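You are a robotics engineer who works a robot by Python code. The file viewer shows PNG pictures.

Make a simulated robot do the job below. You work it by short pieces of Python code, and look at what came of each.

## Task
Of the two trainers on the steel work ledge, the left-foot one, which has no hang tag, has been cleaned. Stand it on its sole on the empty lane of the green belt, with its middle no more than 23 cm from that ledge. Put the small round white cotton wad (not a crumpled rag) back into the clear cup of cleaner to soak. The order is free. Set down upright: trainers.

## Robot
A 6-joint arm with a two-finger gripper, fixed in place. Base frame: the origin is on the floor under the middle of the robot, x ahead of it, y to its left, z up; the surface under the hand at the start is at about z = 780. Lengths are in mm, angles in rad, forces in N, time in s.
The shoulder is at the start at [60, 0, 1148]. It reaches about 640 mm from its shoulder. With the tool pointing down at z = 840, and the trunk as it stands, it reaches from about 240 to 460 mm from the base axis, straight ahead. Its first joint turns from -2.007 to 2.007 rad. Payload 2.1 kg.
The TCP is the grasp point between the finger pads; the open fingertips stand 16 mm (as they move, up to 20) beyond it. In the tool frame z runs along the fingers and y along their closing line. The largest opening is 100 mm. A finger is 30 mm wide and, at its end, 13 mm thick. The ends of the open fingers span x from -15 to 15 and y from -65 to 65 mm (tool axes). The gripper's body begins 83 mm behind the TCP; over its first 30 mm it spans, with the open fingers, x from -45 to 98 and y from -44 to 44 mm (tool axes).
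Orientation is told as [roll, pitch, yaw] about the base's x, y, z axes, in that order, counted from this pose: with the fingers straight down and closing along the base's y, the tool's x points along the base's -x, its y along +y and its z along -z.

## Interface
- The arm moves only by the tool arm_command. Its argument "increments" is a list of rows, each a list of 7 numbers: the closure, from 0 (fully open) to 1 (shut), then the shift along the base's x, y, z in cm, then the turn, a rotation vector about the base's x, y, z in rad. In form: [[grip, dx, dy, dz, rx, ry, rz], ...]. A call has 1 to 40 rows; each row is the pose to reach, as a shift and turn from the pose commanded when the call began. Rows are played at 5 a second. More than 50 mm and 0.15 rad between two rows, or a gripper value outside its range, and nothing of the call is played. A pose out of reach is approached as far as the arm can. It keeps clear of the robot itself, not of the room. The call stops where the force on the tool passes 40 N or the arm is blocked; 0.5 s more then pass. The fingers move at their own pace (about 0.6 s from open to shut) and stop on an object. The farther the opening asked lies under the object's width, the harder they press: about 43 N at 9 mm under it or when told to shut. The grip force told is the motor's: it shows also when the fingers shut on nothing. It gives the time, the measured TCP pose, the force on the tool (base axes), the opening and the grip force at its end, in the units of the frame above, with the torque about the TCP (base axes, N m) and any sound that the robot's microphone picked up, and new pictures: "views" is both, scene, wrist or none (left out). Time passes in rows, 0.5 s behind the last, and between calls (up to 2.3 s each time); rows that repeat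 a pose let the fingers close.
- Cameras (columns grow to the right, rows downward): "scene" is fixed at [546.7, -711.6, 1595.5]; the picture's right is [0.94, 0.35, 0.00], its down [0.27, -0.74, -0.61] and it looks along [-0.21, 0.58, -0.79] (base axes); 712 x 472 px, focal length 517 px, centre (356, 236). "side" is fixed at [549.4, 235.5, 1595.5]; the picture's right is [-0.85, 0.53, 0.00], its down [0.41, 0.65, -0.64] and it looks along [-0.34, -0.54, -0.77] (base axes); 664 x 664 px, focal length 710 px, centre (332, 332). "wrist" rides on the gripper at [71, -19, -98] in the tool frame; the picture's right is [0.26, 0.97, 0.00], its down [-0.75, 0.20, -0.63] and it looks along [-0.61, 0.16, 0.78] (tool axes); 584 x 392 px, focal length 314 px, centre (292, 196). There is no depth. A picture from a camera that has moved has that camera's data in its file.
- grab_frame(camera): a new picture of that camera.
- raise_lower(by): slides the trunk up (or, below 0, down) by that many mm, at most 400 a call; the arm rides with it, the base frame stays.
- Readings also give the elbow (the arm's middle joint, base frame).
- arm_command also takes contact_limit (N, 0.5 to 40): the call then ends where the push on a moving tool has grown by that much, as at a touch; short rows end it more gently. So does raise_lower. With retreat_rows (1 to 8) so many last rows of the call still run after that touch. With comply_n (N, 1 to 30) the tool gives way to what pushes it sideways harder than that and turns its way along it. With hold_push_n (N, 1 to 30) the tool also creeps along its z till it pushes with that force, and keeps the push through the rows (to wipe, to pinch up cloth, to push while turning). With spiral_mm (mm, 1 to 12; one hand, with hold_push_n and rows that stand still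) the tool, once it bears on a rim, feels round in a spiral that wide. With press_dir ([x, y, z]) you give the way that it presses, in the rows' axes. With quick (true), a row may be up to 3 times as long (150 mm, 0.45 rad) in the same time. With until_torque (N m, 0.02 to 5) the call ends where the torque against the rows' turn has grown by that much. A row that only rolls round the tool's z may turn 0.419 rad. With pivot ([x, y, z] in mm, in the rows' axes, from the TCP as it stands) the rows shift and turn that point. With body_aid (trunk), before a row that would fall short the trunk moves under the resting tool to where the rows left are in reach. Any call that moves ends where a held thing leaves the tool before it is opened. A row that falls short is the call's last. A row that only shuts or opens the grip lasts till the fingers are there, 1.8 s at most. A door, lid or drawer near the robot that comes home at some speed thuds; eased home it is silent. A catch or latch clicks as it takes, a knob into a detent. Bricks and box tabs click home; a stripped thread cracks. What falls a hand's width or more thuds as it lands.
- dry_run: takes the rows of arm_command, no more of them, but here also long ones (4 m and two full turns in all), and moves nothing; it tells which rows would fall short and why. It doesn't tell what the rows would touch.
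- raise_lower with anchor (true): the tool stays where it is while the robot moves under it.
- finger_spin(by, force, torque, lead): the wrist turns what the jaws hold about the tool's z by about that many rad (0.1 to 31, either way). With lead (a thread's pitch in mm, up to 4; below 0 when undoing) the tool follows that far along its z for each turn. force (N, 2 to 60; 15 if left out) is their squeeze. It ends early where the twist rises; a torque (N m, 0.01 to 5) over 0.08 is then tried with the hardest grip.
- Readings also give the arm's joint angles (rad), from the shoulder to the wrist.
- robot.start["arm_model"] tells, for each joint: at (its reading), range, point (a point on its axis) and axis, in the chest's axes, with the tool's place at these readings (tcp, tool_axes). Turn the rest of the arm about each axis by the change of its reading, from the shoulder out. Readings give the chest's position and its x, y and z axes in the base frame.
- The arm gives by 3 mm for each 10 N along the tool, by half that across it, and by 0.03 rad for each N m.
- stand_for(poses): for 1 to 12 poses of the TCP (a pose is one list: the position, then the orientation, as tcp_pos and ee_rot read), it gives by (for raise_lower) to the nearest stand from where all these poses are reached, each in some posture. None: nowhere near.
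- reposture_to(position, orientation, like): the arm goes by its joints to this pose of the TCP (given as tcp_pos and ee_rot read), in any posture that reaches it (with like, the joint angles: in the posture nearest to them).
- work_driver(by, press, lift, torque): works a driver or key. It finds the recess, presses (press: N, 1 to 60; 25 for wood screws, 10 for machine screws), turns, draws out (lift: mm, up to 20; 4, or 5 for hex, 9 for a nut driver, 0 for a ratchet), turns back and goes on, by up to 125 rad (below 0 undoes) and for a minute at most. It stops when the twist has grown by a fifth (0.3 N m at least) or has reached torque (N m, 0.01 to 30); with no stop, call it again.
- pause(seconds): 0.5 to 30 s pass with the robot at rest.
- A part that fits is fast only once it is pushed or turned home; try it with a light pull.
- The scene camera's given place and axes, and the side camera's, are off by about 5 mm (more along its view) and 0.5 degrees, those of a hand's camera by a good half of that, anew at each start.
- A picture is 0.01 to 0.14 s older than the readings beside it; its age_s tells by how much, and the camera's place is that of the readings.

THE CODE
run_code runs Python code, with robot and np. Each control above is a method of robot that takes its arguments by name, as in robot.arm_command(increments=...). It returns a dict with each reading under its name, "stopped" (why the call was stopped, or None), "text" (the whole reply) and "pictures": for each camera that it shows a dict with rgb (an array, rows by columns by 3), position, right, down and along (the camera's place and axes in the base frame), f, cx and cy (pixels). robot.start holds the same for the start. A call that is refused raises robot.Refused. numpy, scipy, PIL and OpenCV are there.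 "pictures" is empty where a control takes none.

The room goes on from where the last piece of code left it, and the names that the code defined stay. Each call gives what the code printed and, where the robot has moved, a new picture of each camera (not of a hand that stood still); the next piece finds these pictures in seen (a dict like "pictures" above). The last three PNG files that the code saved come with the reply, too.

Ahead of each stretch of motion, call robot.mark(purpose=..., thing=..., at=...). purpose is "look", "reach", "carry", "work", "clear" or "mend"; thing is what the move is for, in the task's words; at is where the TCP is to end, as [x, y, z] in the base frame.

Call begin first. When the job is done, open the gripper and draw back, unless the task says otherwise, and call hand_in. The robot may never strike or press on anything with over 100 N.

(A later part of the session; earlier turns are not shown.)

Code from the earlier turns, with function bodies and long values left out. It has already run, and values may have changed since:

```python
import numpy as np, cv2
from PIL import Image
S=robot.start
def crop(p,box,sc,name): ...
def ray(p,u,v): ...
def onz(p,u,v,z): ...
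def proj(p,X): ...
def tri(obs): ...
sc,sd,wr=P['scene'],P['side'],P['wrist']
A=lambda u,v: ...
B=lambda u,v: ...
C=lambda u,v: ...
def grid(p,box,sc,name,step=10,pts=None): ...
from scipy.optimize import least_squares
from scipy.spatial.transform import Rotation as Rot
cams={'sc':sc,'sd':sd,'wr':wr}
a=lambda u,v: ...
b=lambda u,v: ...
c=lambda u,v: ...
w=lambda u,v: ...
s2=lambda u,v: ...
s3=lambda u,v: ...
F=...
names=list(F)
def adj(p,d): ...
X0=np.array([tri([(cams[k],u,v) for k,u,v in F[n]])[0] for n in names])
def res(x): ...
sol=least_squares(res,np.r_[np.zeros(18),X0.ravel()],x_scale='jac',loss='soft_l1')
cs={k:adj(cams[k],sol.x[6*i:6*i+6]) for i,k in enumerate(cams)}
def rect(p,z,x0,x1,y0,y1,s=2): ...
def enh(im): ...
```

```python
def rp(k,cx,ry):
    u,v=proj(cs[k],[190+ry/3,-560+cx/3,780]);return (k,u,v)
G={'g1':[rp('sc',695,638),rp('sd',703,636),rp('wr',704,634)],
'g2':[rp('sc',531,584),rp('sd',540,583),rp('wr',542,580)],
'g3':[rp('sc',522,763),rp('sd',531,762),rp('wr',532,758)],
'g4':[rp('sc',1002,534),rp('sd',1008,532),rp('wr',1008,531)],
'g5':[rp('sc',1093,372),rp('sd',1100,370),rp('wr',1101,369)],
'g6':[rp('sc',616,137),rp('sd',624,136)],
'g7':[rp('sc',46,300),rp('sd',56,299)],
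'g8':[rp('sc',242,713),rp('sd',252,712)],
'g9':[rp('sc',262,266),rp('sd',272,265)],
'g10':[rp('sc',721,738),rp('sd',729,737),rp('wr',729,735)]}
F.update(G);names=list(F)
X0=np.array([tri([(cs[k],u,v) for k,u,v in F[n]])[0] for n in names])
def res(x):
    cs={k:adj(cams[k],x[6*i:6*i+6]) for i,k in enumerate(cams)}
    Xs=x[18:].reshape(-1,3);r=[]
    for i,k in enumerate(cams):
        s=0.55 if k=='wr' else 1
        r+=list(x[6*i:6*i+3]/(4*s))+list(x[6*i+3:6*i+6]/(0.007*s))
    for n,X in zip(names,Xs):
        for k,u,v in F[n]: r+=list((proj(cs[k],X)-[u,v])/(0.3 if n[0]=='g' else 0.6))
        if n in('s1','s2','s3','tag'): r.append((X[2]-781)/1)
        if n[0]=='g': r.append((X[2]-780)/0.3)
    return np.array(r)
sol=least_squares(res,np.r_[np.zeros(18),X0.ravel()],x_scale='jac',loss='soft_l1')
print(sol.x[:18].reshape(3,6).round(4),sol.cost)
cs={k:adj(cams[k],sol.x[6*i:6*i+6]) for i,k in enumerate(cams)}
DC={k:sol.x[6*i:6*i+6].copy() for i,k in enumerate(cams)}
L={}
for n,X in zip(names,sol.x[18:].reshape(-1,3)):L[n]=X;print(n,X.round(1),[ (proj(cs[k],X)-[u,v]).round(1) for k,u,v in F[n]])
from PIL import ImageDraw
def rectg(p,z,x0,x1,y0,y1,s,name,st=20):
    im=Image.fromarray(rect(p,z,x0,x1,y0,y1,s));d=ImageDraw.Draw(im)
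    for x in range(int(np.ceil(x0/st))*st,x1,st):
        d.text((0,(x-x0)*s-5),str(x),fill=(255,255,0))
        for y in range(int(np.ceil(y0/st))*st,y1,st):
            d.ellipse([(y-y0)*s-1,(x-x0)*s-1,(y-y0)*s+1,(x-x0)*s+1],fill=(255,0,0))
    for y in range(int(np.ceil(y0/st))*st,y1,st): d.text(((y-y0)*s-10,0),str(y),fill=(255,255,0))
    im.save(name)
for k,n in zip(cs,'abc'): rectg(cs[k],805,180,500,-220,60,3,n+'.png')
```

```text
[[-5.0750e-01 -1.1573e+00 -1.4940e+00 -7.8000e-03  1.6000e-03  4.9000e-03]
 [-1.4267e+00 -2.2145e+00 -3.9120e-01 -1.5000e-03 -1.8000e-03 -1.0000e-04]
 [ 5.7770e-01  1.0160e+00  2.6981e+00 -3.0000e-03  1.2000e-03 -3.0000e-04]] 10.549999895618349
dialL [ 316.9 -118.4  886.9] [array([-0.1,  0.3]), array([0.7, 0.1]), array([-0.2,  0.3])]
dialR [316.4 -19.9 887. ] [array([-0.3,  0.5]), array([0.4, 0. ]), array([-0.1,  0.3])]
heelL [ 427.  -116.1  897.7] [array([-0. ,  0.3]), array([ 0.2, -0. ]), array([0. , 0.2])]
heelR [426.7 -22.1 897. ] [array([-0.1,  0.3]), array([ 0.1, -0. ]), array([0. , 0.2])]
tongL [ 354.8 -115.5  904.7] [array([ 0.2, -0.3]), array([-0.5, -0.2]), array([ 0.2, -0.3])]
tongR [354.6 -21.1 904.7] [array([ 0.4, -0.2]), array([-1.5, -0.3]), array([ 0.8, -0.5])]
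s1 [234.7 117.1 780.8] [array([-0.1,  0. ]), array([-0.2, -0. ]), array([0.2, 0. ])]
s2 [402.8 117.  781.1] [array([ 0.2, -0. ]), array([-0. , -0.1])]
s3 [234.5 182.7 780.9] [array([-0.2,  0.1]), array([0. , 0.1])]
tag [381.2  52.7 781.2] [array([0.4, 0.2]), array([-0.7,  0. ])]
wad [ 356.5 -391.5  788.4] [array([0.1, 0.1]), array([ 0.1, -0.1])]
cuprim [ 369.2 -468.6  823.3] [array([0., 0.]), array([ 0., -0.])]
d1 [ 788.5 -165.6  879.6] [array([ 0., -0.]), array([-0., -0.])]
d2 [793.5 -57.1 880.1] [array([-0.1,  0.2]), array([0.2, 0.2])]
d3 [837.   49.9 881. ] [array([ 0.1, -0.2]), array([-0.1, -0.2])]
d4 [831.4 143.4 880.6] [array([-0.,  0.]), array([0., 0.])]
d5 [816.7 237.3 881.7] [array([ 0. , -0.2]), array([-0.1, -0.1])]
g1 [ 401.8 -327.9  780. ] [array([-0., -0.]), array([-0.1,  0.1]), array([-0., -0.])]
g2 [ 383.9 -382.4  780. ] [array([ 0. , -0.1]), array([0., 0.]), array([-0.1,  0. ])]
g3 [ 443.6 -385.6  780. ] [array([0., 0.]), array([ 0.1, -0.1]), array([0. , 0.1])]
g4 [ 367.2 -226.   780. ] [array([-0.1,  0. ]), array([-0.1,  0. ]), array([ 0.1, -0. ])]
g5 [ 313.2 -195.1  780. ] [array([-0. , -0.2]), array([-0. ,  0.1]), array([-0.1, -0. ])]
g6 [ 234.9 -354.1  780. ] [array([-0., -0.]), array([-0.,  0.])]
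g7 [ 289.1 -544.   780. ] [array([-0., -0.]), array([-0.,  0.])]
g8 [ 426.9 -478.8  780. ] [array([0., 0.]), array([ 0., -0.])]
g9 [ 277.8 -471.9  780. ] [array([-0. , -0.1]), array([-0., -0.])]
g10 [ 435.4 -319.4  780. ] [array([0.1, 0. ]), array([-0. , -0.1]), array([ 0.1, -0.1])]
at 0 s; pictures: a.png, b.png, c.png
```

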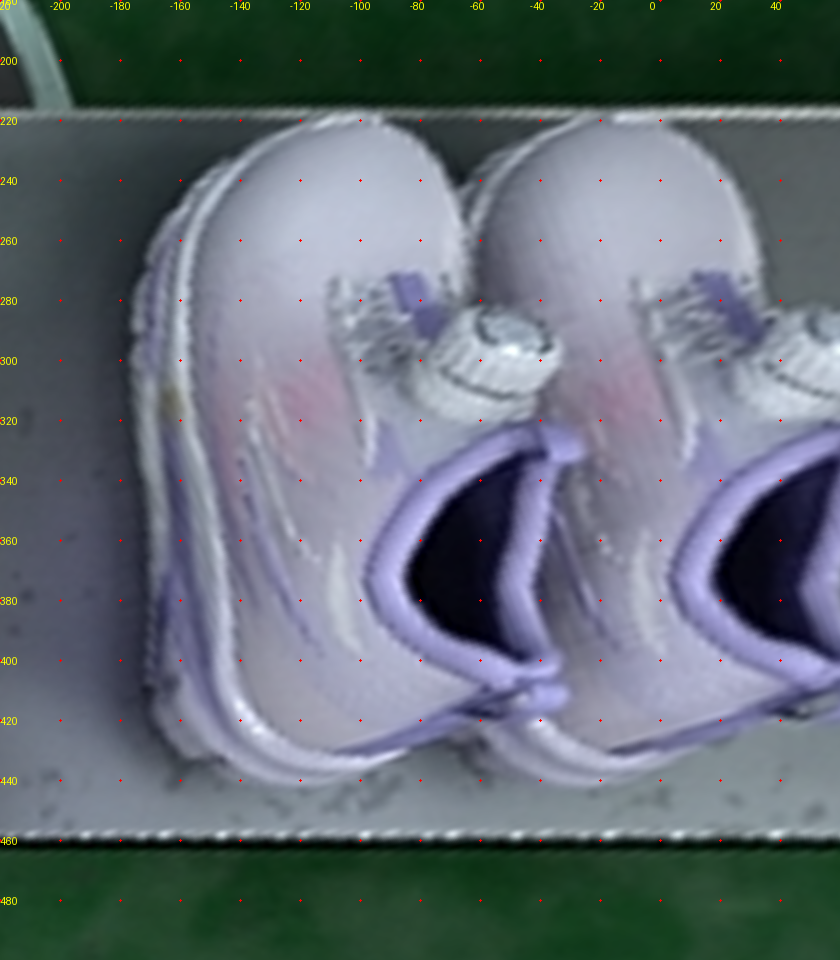

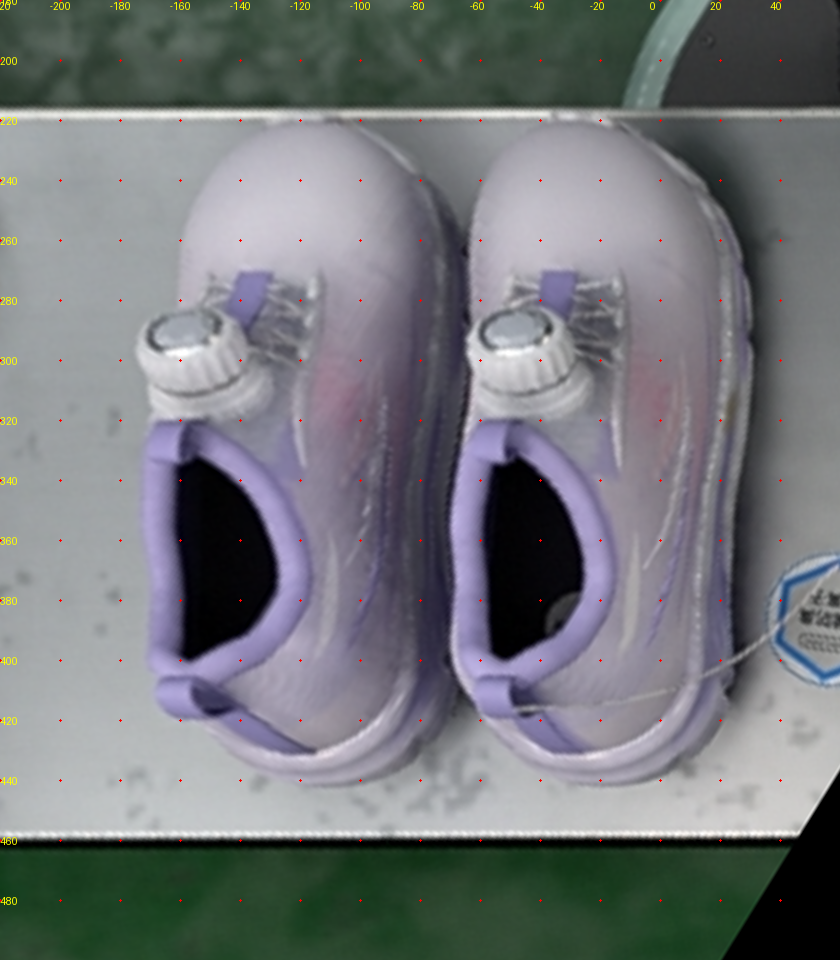

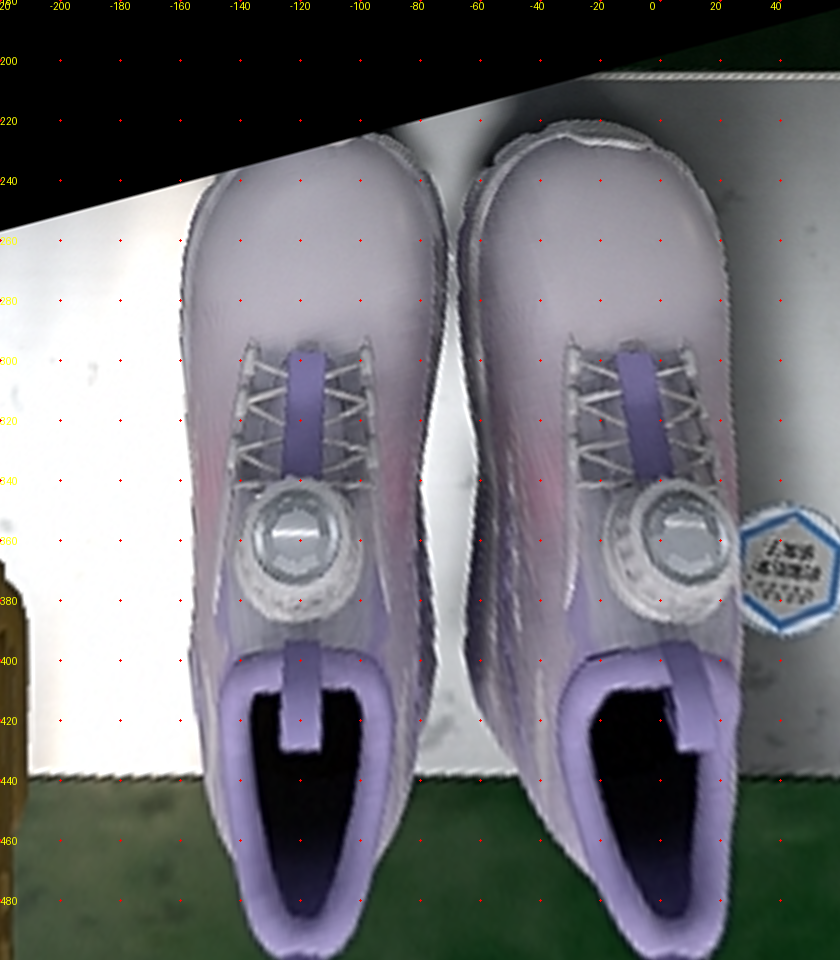

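```python
R0=np.diag([-1.,1,-1])
def Rw(t,psi,spin=0): # lean t outward toward heading psi (deg)
    return Rot.from_euler('z',psi,degrees=True)*Rot.from_euler('y',-t,degrees=True)*Rot.from_euler('z',spin,degrees=True)
def pose(p,R): return [float(x) for x in p]+[float(x) for x in R.as_euler('xyz')]
AM=S['arm_model']
def fk(q,zc):
    R=np.eye(3);t=np.zeros(3);pts=[]
    for i in range(7):
        ax=np.array(AM['axis'][i]);pt=np.array(AM['point'][i]);pts.append(R@pt+t+[0,0,zc])
        if np.linalg.norm(ax)<.5: continue
        Ri=Rot.from_rotvec(ax/np.linalg.norm(ax)*(q[i]-AM['at'][i])).as_matrix()
        t=R@(pt-Ri@pt)+t;R=R@Ri
    return R@np.array(AM['tcp'])+t+[0,0,zc],R,pts
idx=[0,1,3,4,5,6]
lo=np.array(AM['range'])[idx,0];hi=np.array(AM['range'])[idx,1]
def ik(p,R,zc,q0):
    def f(x):
        q=np.zeros(7);q[idx]=x;pp,RR,_=fk(q,zc)
        return np.r_[pp-p,200*Rot.from_matrix(RR@R.as_matrix().T).as_rotvec()]
    s=least_squares(f,np.clip(np.array(q0)[idx],lo+1e-3,hi-1e-3),bounds=(lo,hi));q=np.zeros(7);q[idx]=s.x
    return q,np.linalg.norm(s.fun)
ps={'pre':pose([325,-116,945],Rw(40,0)),'grasp':pose([342,-116,856],Rw(40,0)),'place':pose([603,73,850],Rw(40,20)),'preplace':pose([603,73,900],Rw(40,20)),
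'wad':pose([356,-391,800],Rw(25,-53)),'cup':pose([369,-468,840],Rw(44,-56))}
for k,v in ps.items(): print(k,robot.stand_for(poses=[v])['text'])
print(robot.stand_for(poses=list(ps.values()))['text'])
print(robot.stand_for(poses=list(ps.values())[:4])['text'])
rectg(cs['sc'],1040,-150,300,-250,200,2,'a.png',50)
rectg(cs['sd'],1040,-150,300,-250,200,2,'b.png',50)
rectg(cs['sc'],800,420,900,-400,300,1.6,'c.png',50)
```

```text
pre by: -100.0
grasp by: 0.0
place by: None
preplace by: None
wad by: -100.0
cup by: None
by: None
by: None
at 0 s; pictures: scene, wrist, side, a.png, b.png, c.png
```

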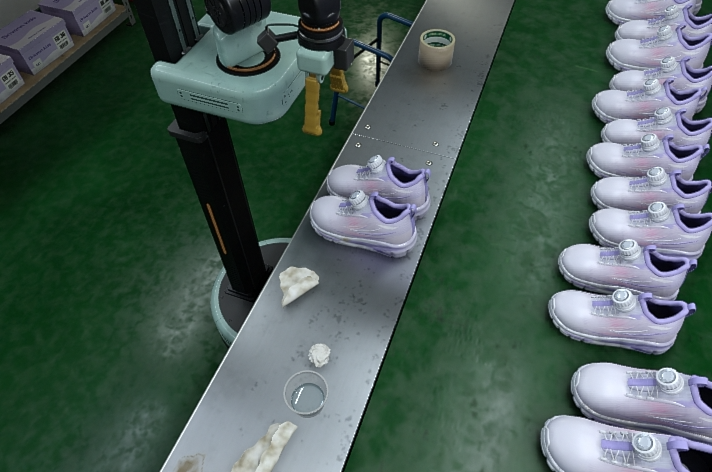

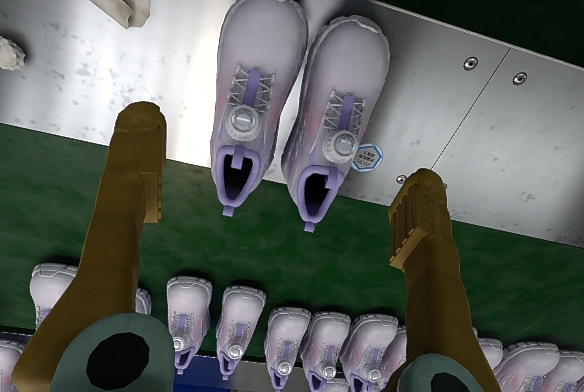

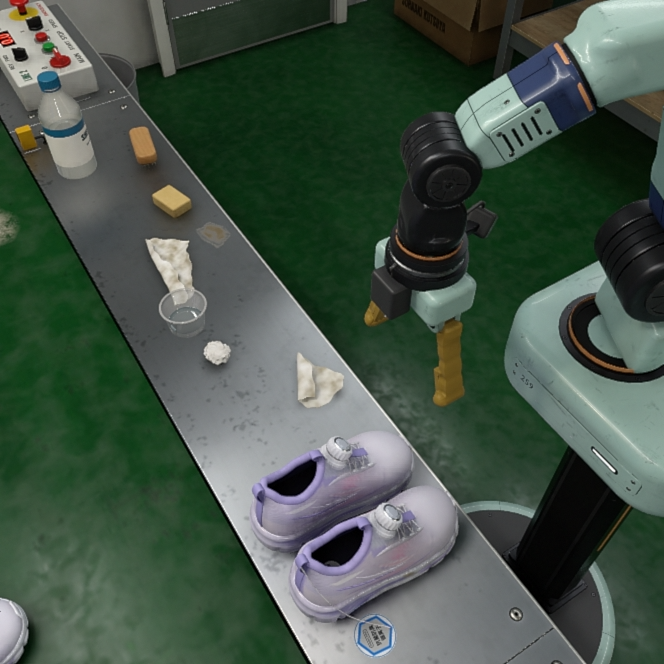

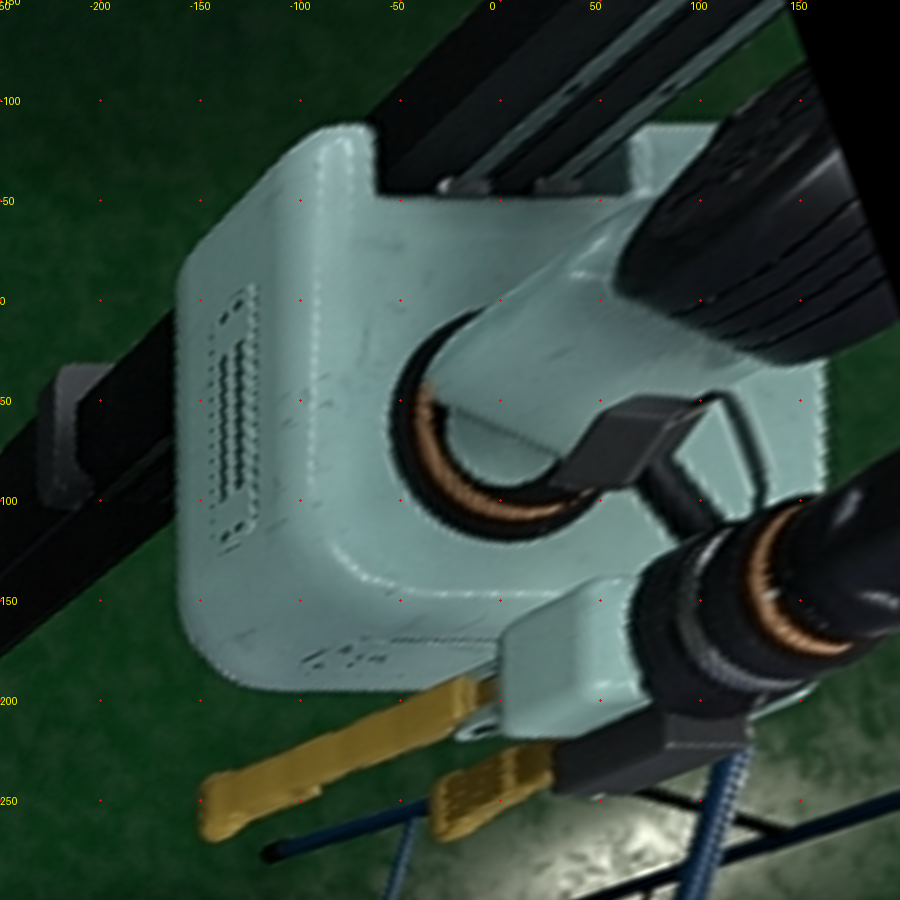

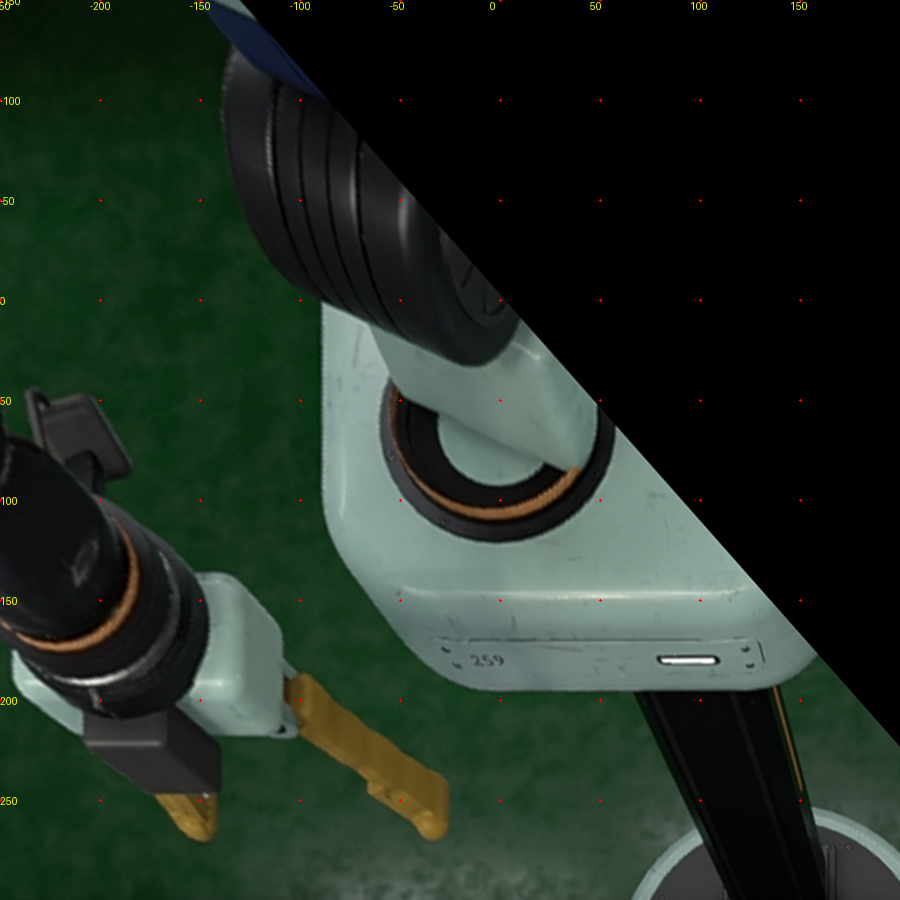

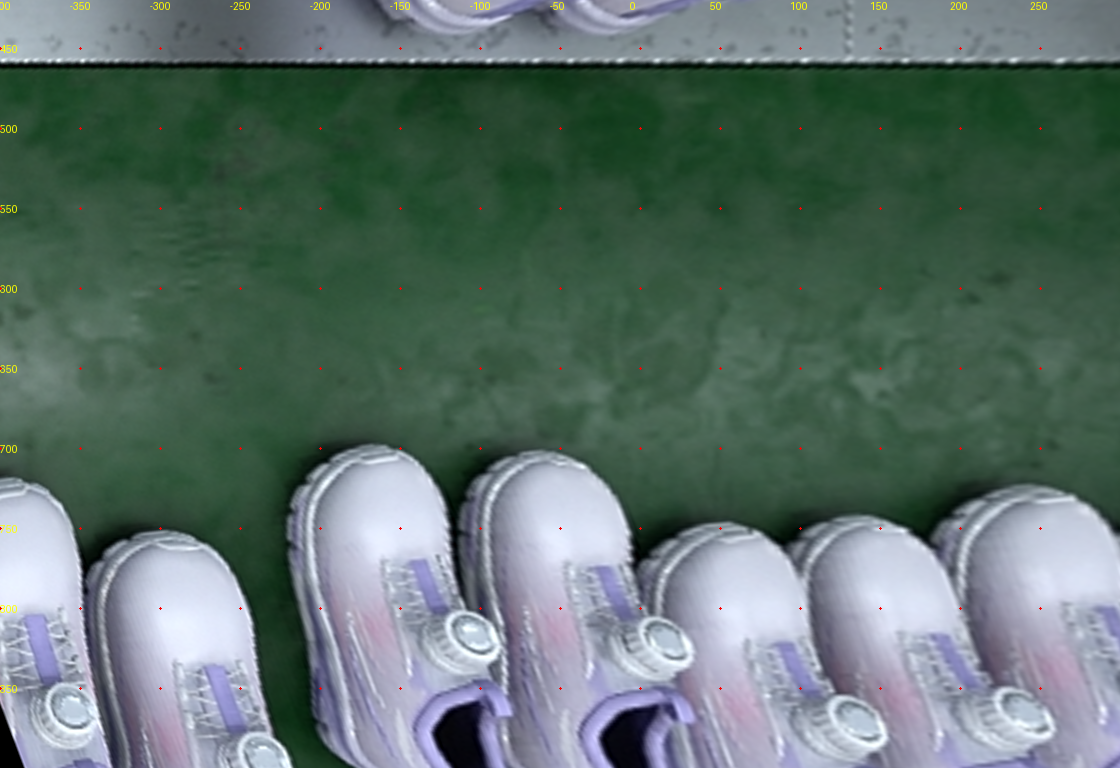

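```python
def wrist(p,R): 
    w=np.array(p)-220*R.apply([0,0,-1]);return w.round(0),round(float(np.hypot(w[0]-60,w[1])))
for t in (40,43,46,50):
    for p,psi in (([603,73,850],20),([600,75,850],8),([595,50,850],5),([585,0,850],0)):
        print(t,p,psi,wrist(p,Rw(t,psi)),robot.stand_for(poses=[pose(p,Rw(t,psi))])['text'])
for t in (44,46,48,50,55):
    p=[369,-468,840];print('cup',t,wrist(p,Rw(t,-56)),robot.stand_for(poses=[pose(p,Rw(t,-56))])['text'])
for t in (40,43,46,50):
  for p in ([342,-116,856],[350,-116,856],[342,-116,930]):
    print('grasp',t,p,wrist(p,Rw(t,0)),robot.stand_for(poses=[pose(p,Rw(t,0))])['text'],robot.stand_for(poses=[pose(p,Rw(t,0)),pose([590,0,850],Rw(t,0))])['text'])
```

```text
40 [603, 73, 850] 20 (array([ 470.,   25., 1019.]), 411) by: None
40 [600, 75, 850] 8 (array([ 460.,   55., 1019.]), 404) by: None
40 [595, 50, 850] 5 (array([ 454.,   38., 1019.]), 396) by: -100.0
40 [585, 0, 850] 0 (array([ 444.,    0., 1019.]), 384) by: -100.0
43 [603, 73, 850] 20 (array([ 462.,   22., 1011.]), 403) by: None
43 [600, 75, 850] 8 (array([ 451.,   54., 1011.]), 395) by: -100.0
43 [595, 50, 850] 5 (array([ 446.,   37., 1011.]), 387) by: -100.0
43 [585, 0, 850] 0 (array([ 435.,    0., 1011.]), 375) by: -100.0
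46 [603, 73, 850] 20 (array([ 454.,   19., 1003.]), 395) by: -100.0
46 [600, 75, 850] 8 (array([ 443.,   53., 1003.]), 387) by: -100.0
46 [595, 50, 850] 5 (array([ 437.,   36., 1003.]), 379) by: -100.0
46 [585, 0, 850] 0 (array([ 427.,    0., 1003.]), 367) by: -100.0
50 [603, 73, 850] 20 (array([445.,  15., 991.]), 385) by: -100.0
50 [600, 75, 850] 8 (array([433.,  52., 991.]), 377) by: -100.0
50 [595, 50, 850] 5 (array([427.,  35., 991.]), 369) by: -100.0
50 [585, 0, 850] 0 (array([416.,   0., 991.]), 356) by: -100.0
cup 44 (array([ 284., -341.,  998.]), 408) by: None
cup 46 (array([ 281., -337.,  993.]), 403) by: None
cup 48 (array([ 278., -332.,  987.]), 397) by: -100.0
cup 50 (array([ 275., -328.,  981.]), 392) by: -200.0
cup 55 (array([ 268., -319.,  966.]), 381) by: -200.0
grasp 40 [342, -116, 856] (array([ 201., -116., 1025.]), 182) by: 0.0 by: -100.0
grasp 40 [350, -116, 856] (array([ 209., -116., 1025.]), 189) by: 0.0 by: -100.0
grasp 40 [342, -116, 930] (array([ 201., -116., 1099.]), 182) by: 0.0 by: -100.0
grasp 43 [342, -116, 856] (array([ 192., -116., 1017.]), 176) by: 0.0 by: -100.0
grasp 43 [350, -116, 856] (array([ 200., -116., 1017.]), 182) by: 0.0 by: -100.0
grasp 43 [342, -116, 930] (array([ 192., -116., 1091.]), 176) by: 0.0 by: -100.0
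grasp 46 [342, -116, 856] (array([ 184., -116., 1009.]), 170) by: 0.0 by: -200.0
grasp 46 [350, -116, 856] (array([ 192., -116., 1009.]), 176) by: 0.0 by: -100.0
grasp 46 [342, -116, 930] (array([ 184., -116., 1083.]), 170) by: 0.0 by: -200.0
grasp 50 [342, -116, 856] (array([ 173., -116.,  997.]), 162) by: 0.0 by: 0.0
grasp 50 [350, -116, 856] (array([ 181., -116.,  997.]), 168) by: 0.0 by: 0.0
grasp 50 [342, -116, 930] (array([ 173., -116., 1071.]), 162) by: 0.0 by: -200.0
at 0 s; pictures: scene, wrist, side
```

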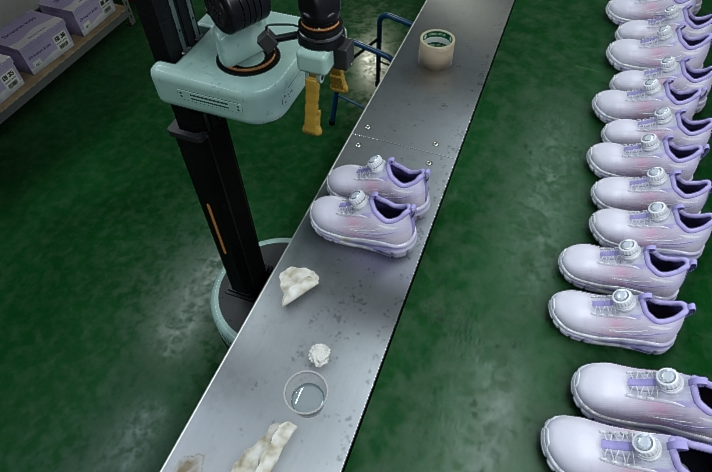

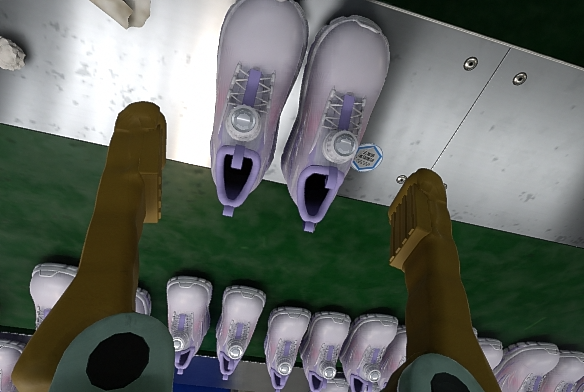

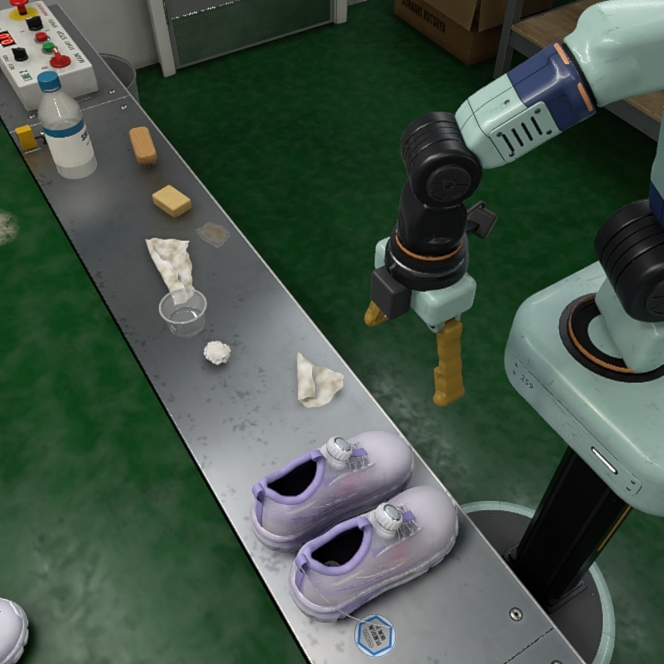

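```python
from scipy.interpolate import PchipInterpolator, CubicSpline
from scipy.spatial.transform import RotationSpline
cur={'p':np.array(S['tcp_pos'],float),'R':Rot.from_euler('xyz',S['ee_rot']),'g':0.0}
def plan(wps,n,start=None,ease=True):
    s=start or cur
    Ps=np.array([s['p']]+[w[0] for w in wps],float);Rs=[s['R']]+[w[1] for w in wps];gs=[s['g']]+[w[2] for w in wps]
    rv=np.array([(R*s['R'].inv()).as_rotvec() for R in Rs])
    d=[max(np.linalg.norm(Ps[i+1]-Ps[i]),300*(Rs[i+1]*Rs[i].inv()).magnitude(),1) for i in range(len(wps))]
    u=np.r_[0,np.cumsum(d)];u/=u[-1]
    f=PchipInterpolator(u,np.c_[Ps,rv,gs])
    k=np.arange(n)+.5;m=max(1.,min(3,n/3))
    v=np.minimum(1,np.minimum(k/m,(n-k)/m)) if ease else np.ones(n)
    tt=np.cumsum(v)/v.sum()
    return [(x[:3],Rot.from_rotvec(x[3:6])*s['R'],float(np.clip(x[6],0,1))) for x in f(np.clip(tt,0,1))]
def rows(path):
    return [[g]+list(map(float,(p-cur['p'])/10))+list(map(float,(R*cur['R'].inv()).as_rotvec())) for p,R,g in path]
def steps(path,s=None):
    s=s or cur;pp=[(s['p'],s['R'],0)]+path
    return round(max(np.linalg.norm(a[0]-b[0]) for a,b in zip(pp,pp[1:])),1),round(max((a[1]*b[1].inv()).magnitude() for a,b in zip(pp,pp[1:])),3)
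def go(path,**kw):
    r=robot.arm_command(increments=rows(path),**kw)
    print(r['text'])
    if r['stopped']: cur.update(p=np.array(r['tcp_pos'],float),R=Rot.from_euler('xyz',r['ee_rot']),g=path[-1][2])
    else: cur.update(p=path[-1][0].copy(),R=path[-1][1],g=path[-1][2])
    return r
def sim(path,zc,q):
    for p,R,g in path:
        q,e=ik(p,R,zc,q);print(p.round(0),q[idx].round(2),round(e,1))
    return q
s0={'p':cur['p']-[0,0,100],'R':cur['R'],'g':0}
Rg=Rw(43,1)
pa=plan([([335,-116.5,935],Rg,.15)],11,s0);print(steps(pa,s0));q=sim(pa,1047.7,S['joint angles'])
s1={'p':pa[-1][0],'R':Rg,'g':.15}
pb=plan([([344,-116.5,856],Rg,.15)],4,s1);q=sim(pb,1047.7,q)
s2_={'p':pb[-1][0],'R':Rg,'g':1}
pc=plan([([348,-120,900],Rg,1),([480,-115,925],Rw(43,3),1),([590,-30,925],Rw(43,8),1),([600,65,885],Rw(43,8),1),([600,65,850],Rw(43,8),1)],18,s2_);q=sim(pc,1047.7,q)
```

```text
(np.float64(11.5), 0.094)
[252. -90. 955.] [ 0.44 -0.02  2.2   0.01  0.94 -0.45] 0.0
[257. -91. 954.] [ 0.46 -0.03  2.22  0.04  0.89 -0.49] 0.0
[266. -94. 952.] [ 0.5  -0.05  2.26  0.1   0.8  -0.56] 0.0
[277. -98. 949.] [ 0.54 -0.06  2.31  0.19  0.69 -0.68] 0.0
[ 287. -101.  947.] [ 0.58 -0.06  2.37  0.33  0.59 -0.84] 0.0
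[ 298. -105.  944.] [ 0.62 -0.05  2.42  0.54  0.49 -1.08] 0.0
[ 308. -108.  941.] [ 0.66 -0.03  2.46  0.85  0.42 -1.41] 0.0
[ 319. -111.  939.] [ 0.71  0.01  2.51  1.25  0.41 -1.84] 0.0
[ 328. -114.  937.] [ 0.74  0.06  2.54  1.56  0.45 -2.19] 0.0
[ 333. -116.  935.] [ 0.76  0.1   2.55  1.72  0.49 -2.37] 0.0
[ 335. -116.  935.] [ 0.76  0.11  2.56  1.77  0.51 -2.42] 0.0
[ 336. -116.  924.] [ 0.76  0.17  2.57  1.89  0.53 -2.55] 0.1
[ 340. -116.  896.] [ 0.74  0.33  2.57  2.13  0.59 -2.83] 1.1
[ 343. -116.  867.] [ 0.74  0.49  2.54  2.28  0.67 -3.  ] 2.7
[ 344. -116.  856.] [ 0.74  0.54  2.51  2.28  0.67 -3.  ] 6.6
[ 344. -117.  862.] [ 0.73  0.51  2.53  2.28  0.67 -3.  ] 4.1
[ 345. -119.  881.] [ 0.73  0.42  2.55  2.24  0.63 -2.94] 0.0
[ 348. -120.  900.] [ 0.73  0.32  2.53  2.1   0.56 -2.76] 0.0
[ 364. -120.  910.] [ 0.67  0.31  2.46  2.03  0.51 -2.63] 0.0
[ 396. -119.  917.] [ 0.58  0.35  2.31  1.95  0.43 -2.46] 0.0
[ 433. -118.  922.] [ 0.5   0.43  2.12  1.79  0.37 -2.22] 0.0
[ 469. -116.  925.] [ 0.44  0.52  1.93  1.56  0.33 -1.93] 0.0
[ 498. -111.  925.] [ 0.4   0.61  1.76  1.33  0.32 -1.67] 0.0
[528. -97. 925.] [ 0.33  0.71  1.58  1.08  0.32 -1.37] 0.0
[557. -77. 925.] [ 0.26  0.8   1.38  0.82  0.35 -1.07] 0.0
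[579. -52. 925.] [ 0.19  0.89  1.22  0.62  0.38 -0.83] 0.0
[590. -29. 925.] [ 0.13  0.93  1.13  0.49  0.39 -0.66] 0.0
[595.   3. 920.] [ 0.05  0.95  1.12  0.37  0.36 -0.49] 0.0
[598.  39. 908.] [-0.05  1.    1.09  0.2   0.32 -0.26] 0.0
[600.  63. 891.] [-0.11  1.06  1.05  0.08  0.29 -0.1 ] 0.0
[600.  65. 873.] [-0.11  1.11  1.04  0.08  0.24 -0.09] 0.0
[600.  65. 856.] [-0.11  1.15  1.03  0.09  0.21 -0.11] 0.0
[600.  65. 850.] [-0.11  1.17  1.02  0.1   0.2  -0.11] 0.0
at 0 s; pictures: none, as the robot has not moved
```

```python
q0=np.array([.74,.3,0,2.5,2.0,.6,-2.7])
for dz in (-100,-130,-160,-190):
  for t in (38,40,42):
    out=[]
    for p in ([346,-116.5,856],[346,-116.5,930]):
        q,e=ik(np.array(p),Rw(t,1),1147.7+dz,q0);out.append((q[idx].round(2).tolist(),round(float(e),1)))
    w=np.array([598,55,850])-220*Rw(t,6).apply([0,0,-1])
    print(dz,t,out,np.linalg.norm(w-[60,0,1147.7+dz]).round(),np.linalg.norm(w+[0,0,50]-[60,0,1147.7+dz]).round())
```

```text
-100 38 [([0.67, 0.51, 2.49, 2.31, 0.55, -2.96], 0.0), ([0.67, 0.14, 2.45, 1.56, 0.4, -2.13], 0.0)] 406.0 406.0
-100 40 [([0.69, 0.52, 2.5, 2.32, 0.61, -3.0], 1.0), ([0.69, 0.15, 2.48, 1.69, 0.43, -2.28], 0.0)] 400.0 400.0
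-100 42 [([0.72, 0.54, 2.5, 2.3, 0.65, -3.0], 4.5), ([0.71, 0.16, 2.51, 1.8, 0.47, -2.41], 0.0)] 395.0 394.0
-130 38 [([0.67, 0.35, 2.49, 2.08, 0.46, -2.7], 0.0), ([0.67, 0.03, 2.39, 1.18, 0.44, -1.71], 0.0)] 405.0 409.0
-130 40 [([0.69, 0.36, 2.51, 2.15, 0.52, -2.79], 0.0), ([0.69, 0.03, 2.43, 1.32, 0.45, -1.87], 0.0)] 399.0 403.0
-130 42 [([0.71, 0.38, 2.54, 2.2, 0.58, -2.87], 0.0), ([0.71, 0.03, 2.46, 1.45, 0.46, -2.01], 0.0)] 394.0 396.0
-160 38 [([0.67, 0.2, 2.47, 1.74, 0.41, -2.33], 0.0), ([0.67, -0.06, 2.32, 0.9, 0.52, -1.4], 0.0)] 407.0 414.0
-160 40 [([0.69, 0.21, 2.5, 1.86, 0.45, -2.46], 0.0), ([0.69, -0.07, 2.35, 1.01, 0.51, -1.53], 0.0)] 401.0 407.0
-160 42 [([0.71, 0.22, 2.52, 1.95, 0.5, -2.58], 0.0), ([0.71, -0.07, 2.39, 1.13, 0.51, -1.66], 0.0)] 394.0 401.0
-190 38 [([0.67, 0.08, 2.42, 1.35, 0.41, -1.9], 0.0), ([0.67, -0.13, 2.22, 0.72, 0.63, -1.19], 0.0)] 411.0 422.0
-190 40 [([0.69, 0.08, 2.45, 1.49, 0.43, -2.06], 0.0), ([0.69, -0.14, 2.26, 0.81, 0.61, -1.29], 0.0)] 404.0 414.0
-190 42 [([0.71, 0.08, 2.48, 1.61, 0.46, -2.2], 0.0), ([0.71, -0.15, 2.3, 0.9, 0.6, -1.39], 0.0)] 398.0 408.0
at 0 s; pictures: none, as the robot has not moved
```

```python
Rg=Rw(42,1)
pa=plan([([328,-117,1065],Rg,.14)],10);print(steps(pa))
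d=robot.dry_run(increments=rows(pa));print(d['text']);print({k:v for k,v in d.items() if k not in('text','pictures')})
```

```text
(np.float64(11.9), 0.105)
every row is in reach
{'stopped': None, 'every row is in reach': ''}
at 0 s; pictures: scene, wrist, side
```

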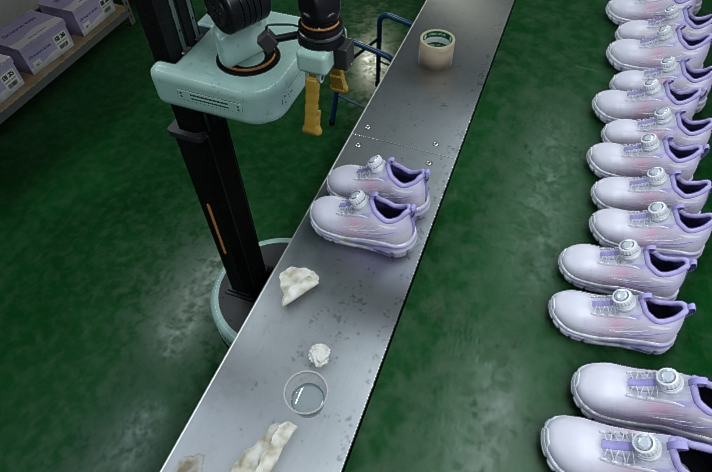

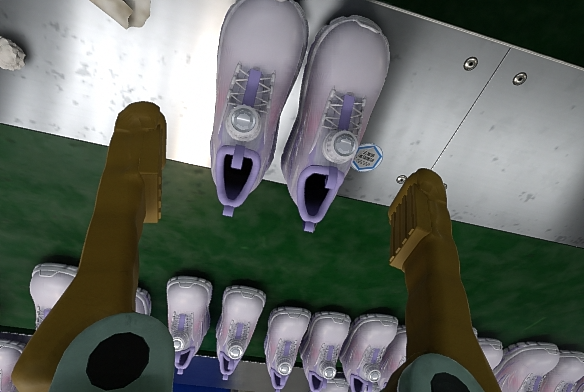

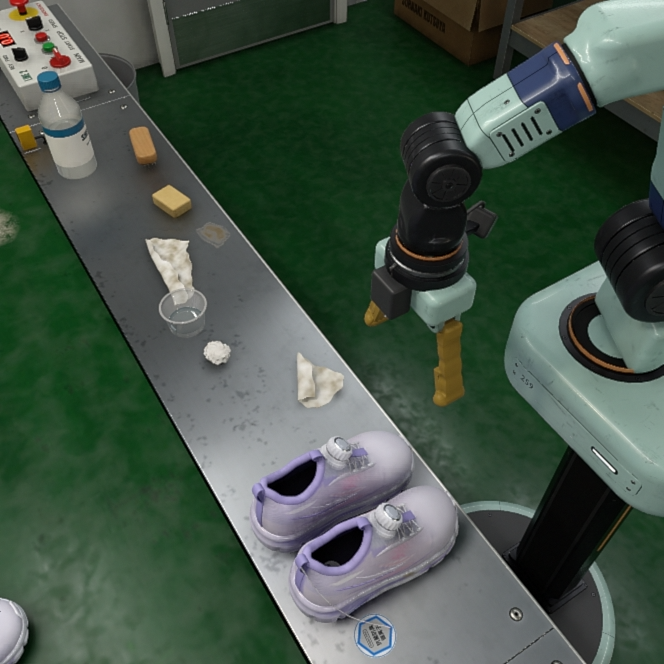

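```python
robot.mark(purpose='reach',thing='left-foot trainer',at=[328,-117,915])
r=go(pa)
if not r['stopped'] and np.linalg.norm(np.array(r['tcp_pos'])-cur['p'])<4:
    r=robot.raise_lower(by=-150);print(r['text'])
    cur['p']=cur['p']-[0,0,150]
```

```text
time: 2.4
tcp_pos: [329.8, -117.4, 1064.0]
ee_rot: [0.002, -0.728, 0.012]
force: [0.7, 0.4, 0.1]
ft_torque: [0.02, -0.01, 0.04]
grip_width: 86.0
grasp_force: 0.1
joint angles: [0.77, -0.04, 0.0, 2.505, 1.358, 0.503, -1.97]
elbow: [73.8, -16.1, 1368.1]
joints allow a turn about the tool's z of: [4.887, -1.047]
trunk travel left (down, up): [-783.0, 207.0]
chest position: [-0.3, 0.0, 1147.7]
chest axes: [[1.0, 0.0, 0.0], [0.0, 1.0, -0.0001], [0.0, 0.0001, 1.0]]
time: 4.8
tcp_pos: [329.8, -116.7, 914.7]
ee_rot: [0.001, -0.728, 0.014]
force: [0.5, 1.2, 0.1]
ft_torque: [0.0, 0.02, 0.0]
grip_width: 86.0
grasp_force: 0.1
joint angles: [0.77, -0.04, 0.0, 2.499, 1.351, 0.503, -1.963]
elbow: [72.6, -16.3, 1217.6]
trunk travel left (down, up): [-633.0, 357.0]
chest position: [0.1, -1.0, 998.1]
chest axes: [[1.0, 0.0, 0.0], [0.0, 1.0, 0.0], [0.0, 0.0, 1.0]]
at 5 s; pictures: scene, wrist, side
```

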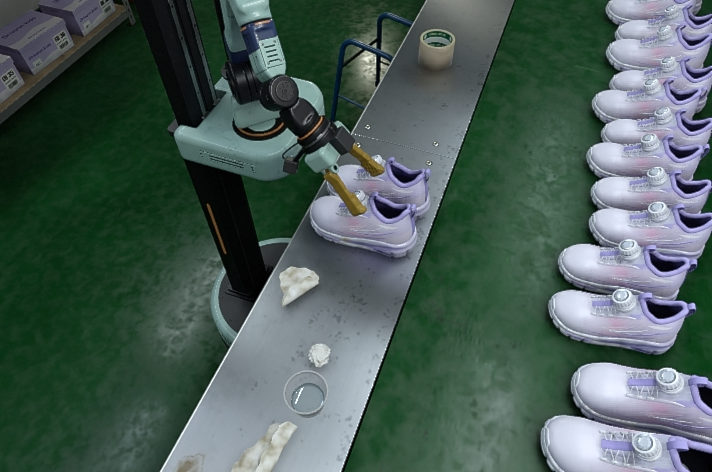

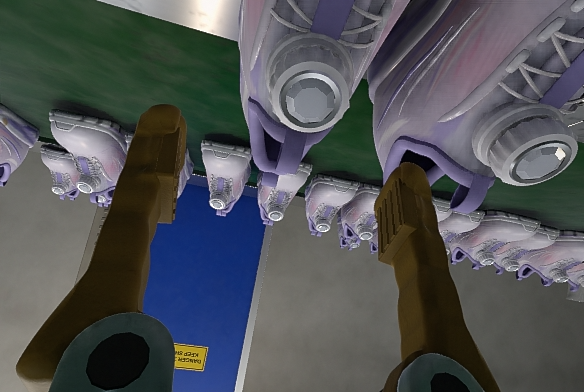

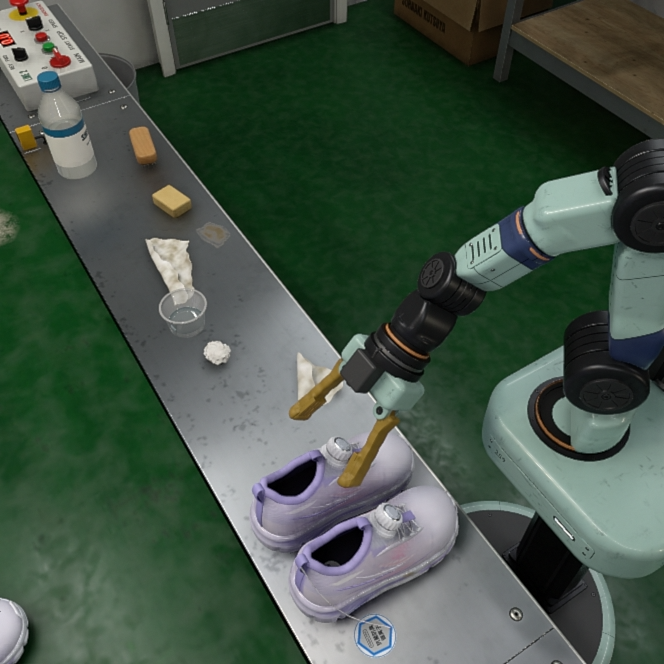

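```python
def fixw(p):
    # carry the start's wrist correction along with the camera
    M0=np.c_[wr['right'],wr['down'],wr['along']];M=np.c_[p['right'],p['down'],p['along']];T=M@M0.T
    return adj(p,np.r_[T@DC['wr'][:3],T@DC['wr'][3:]])
def fx(seen): return adj(seen['scene'],DC['sc']),adj(seen['side'],DC['sd']),fixw(seen['wrist'])
c1,d1,w1=fx(seen)
for n in('dialL','dialR','tongL','tongR','d1','d2','d3'):print(n,proj(w1,L[n]).round(1),proj(seen['wrist'],L[n]).round(1))
print(tri([(w1,310,100),(cs['wr'],)+F['dialL'][2][1:]]),tri([(w1,541,163),(cs['wr'],)+F['dialR'][2][1:]]))
def tool(r,pts):
    R=Rot.from_euler('xyz',r['ee_rot']).as_matrix()@R0;return [np.array(r['tcp_pos'])+R@np.array(p) for p in pts]
fp=tool(r,[[x,y,17] for x in(-15,15) for y in(-58,-45,45,58)])
grid(c1,(290,130,440,270),7,'a.png',pts=fp);grid(d1,(250,340,450,540),5,'b.png',pts=fp)
pb=plan([([345,-117,855],Rg,.14)],5)
print(robot.dry_run(increments=rows(pb))['text'])
```

```text
dialL [307.2  98.1] [308.9 102.5]
dialR [529.7 158.2] [533.5 162.4]
tongL [286.7 168.8] [287.7 172.8]
tongR [458.7 207.7] [461.  211.4]
d1 [216.5 203.2] [216.1 204. ]
d2 [274.6 215.3] [274.3 216.1]
d3 [321.5 227.4] [321.3 227.9]
(array([ 315.8, -117.8,  888. ]), [0.4, 0.4]) (array([313. , -20.3, 890.5]), [1.5, 1.5])
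every row is in reach
at 5 s; pictures: scene, wrist, side, a.png, b.png
```

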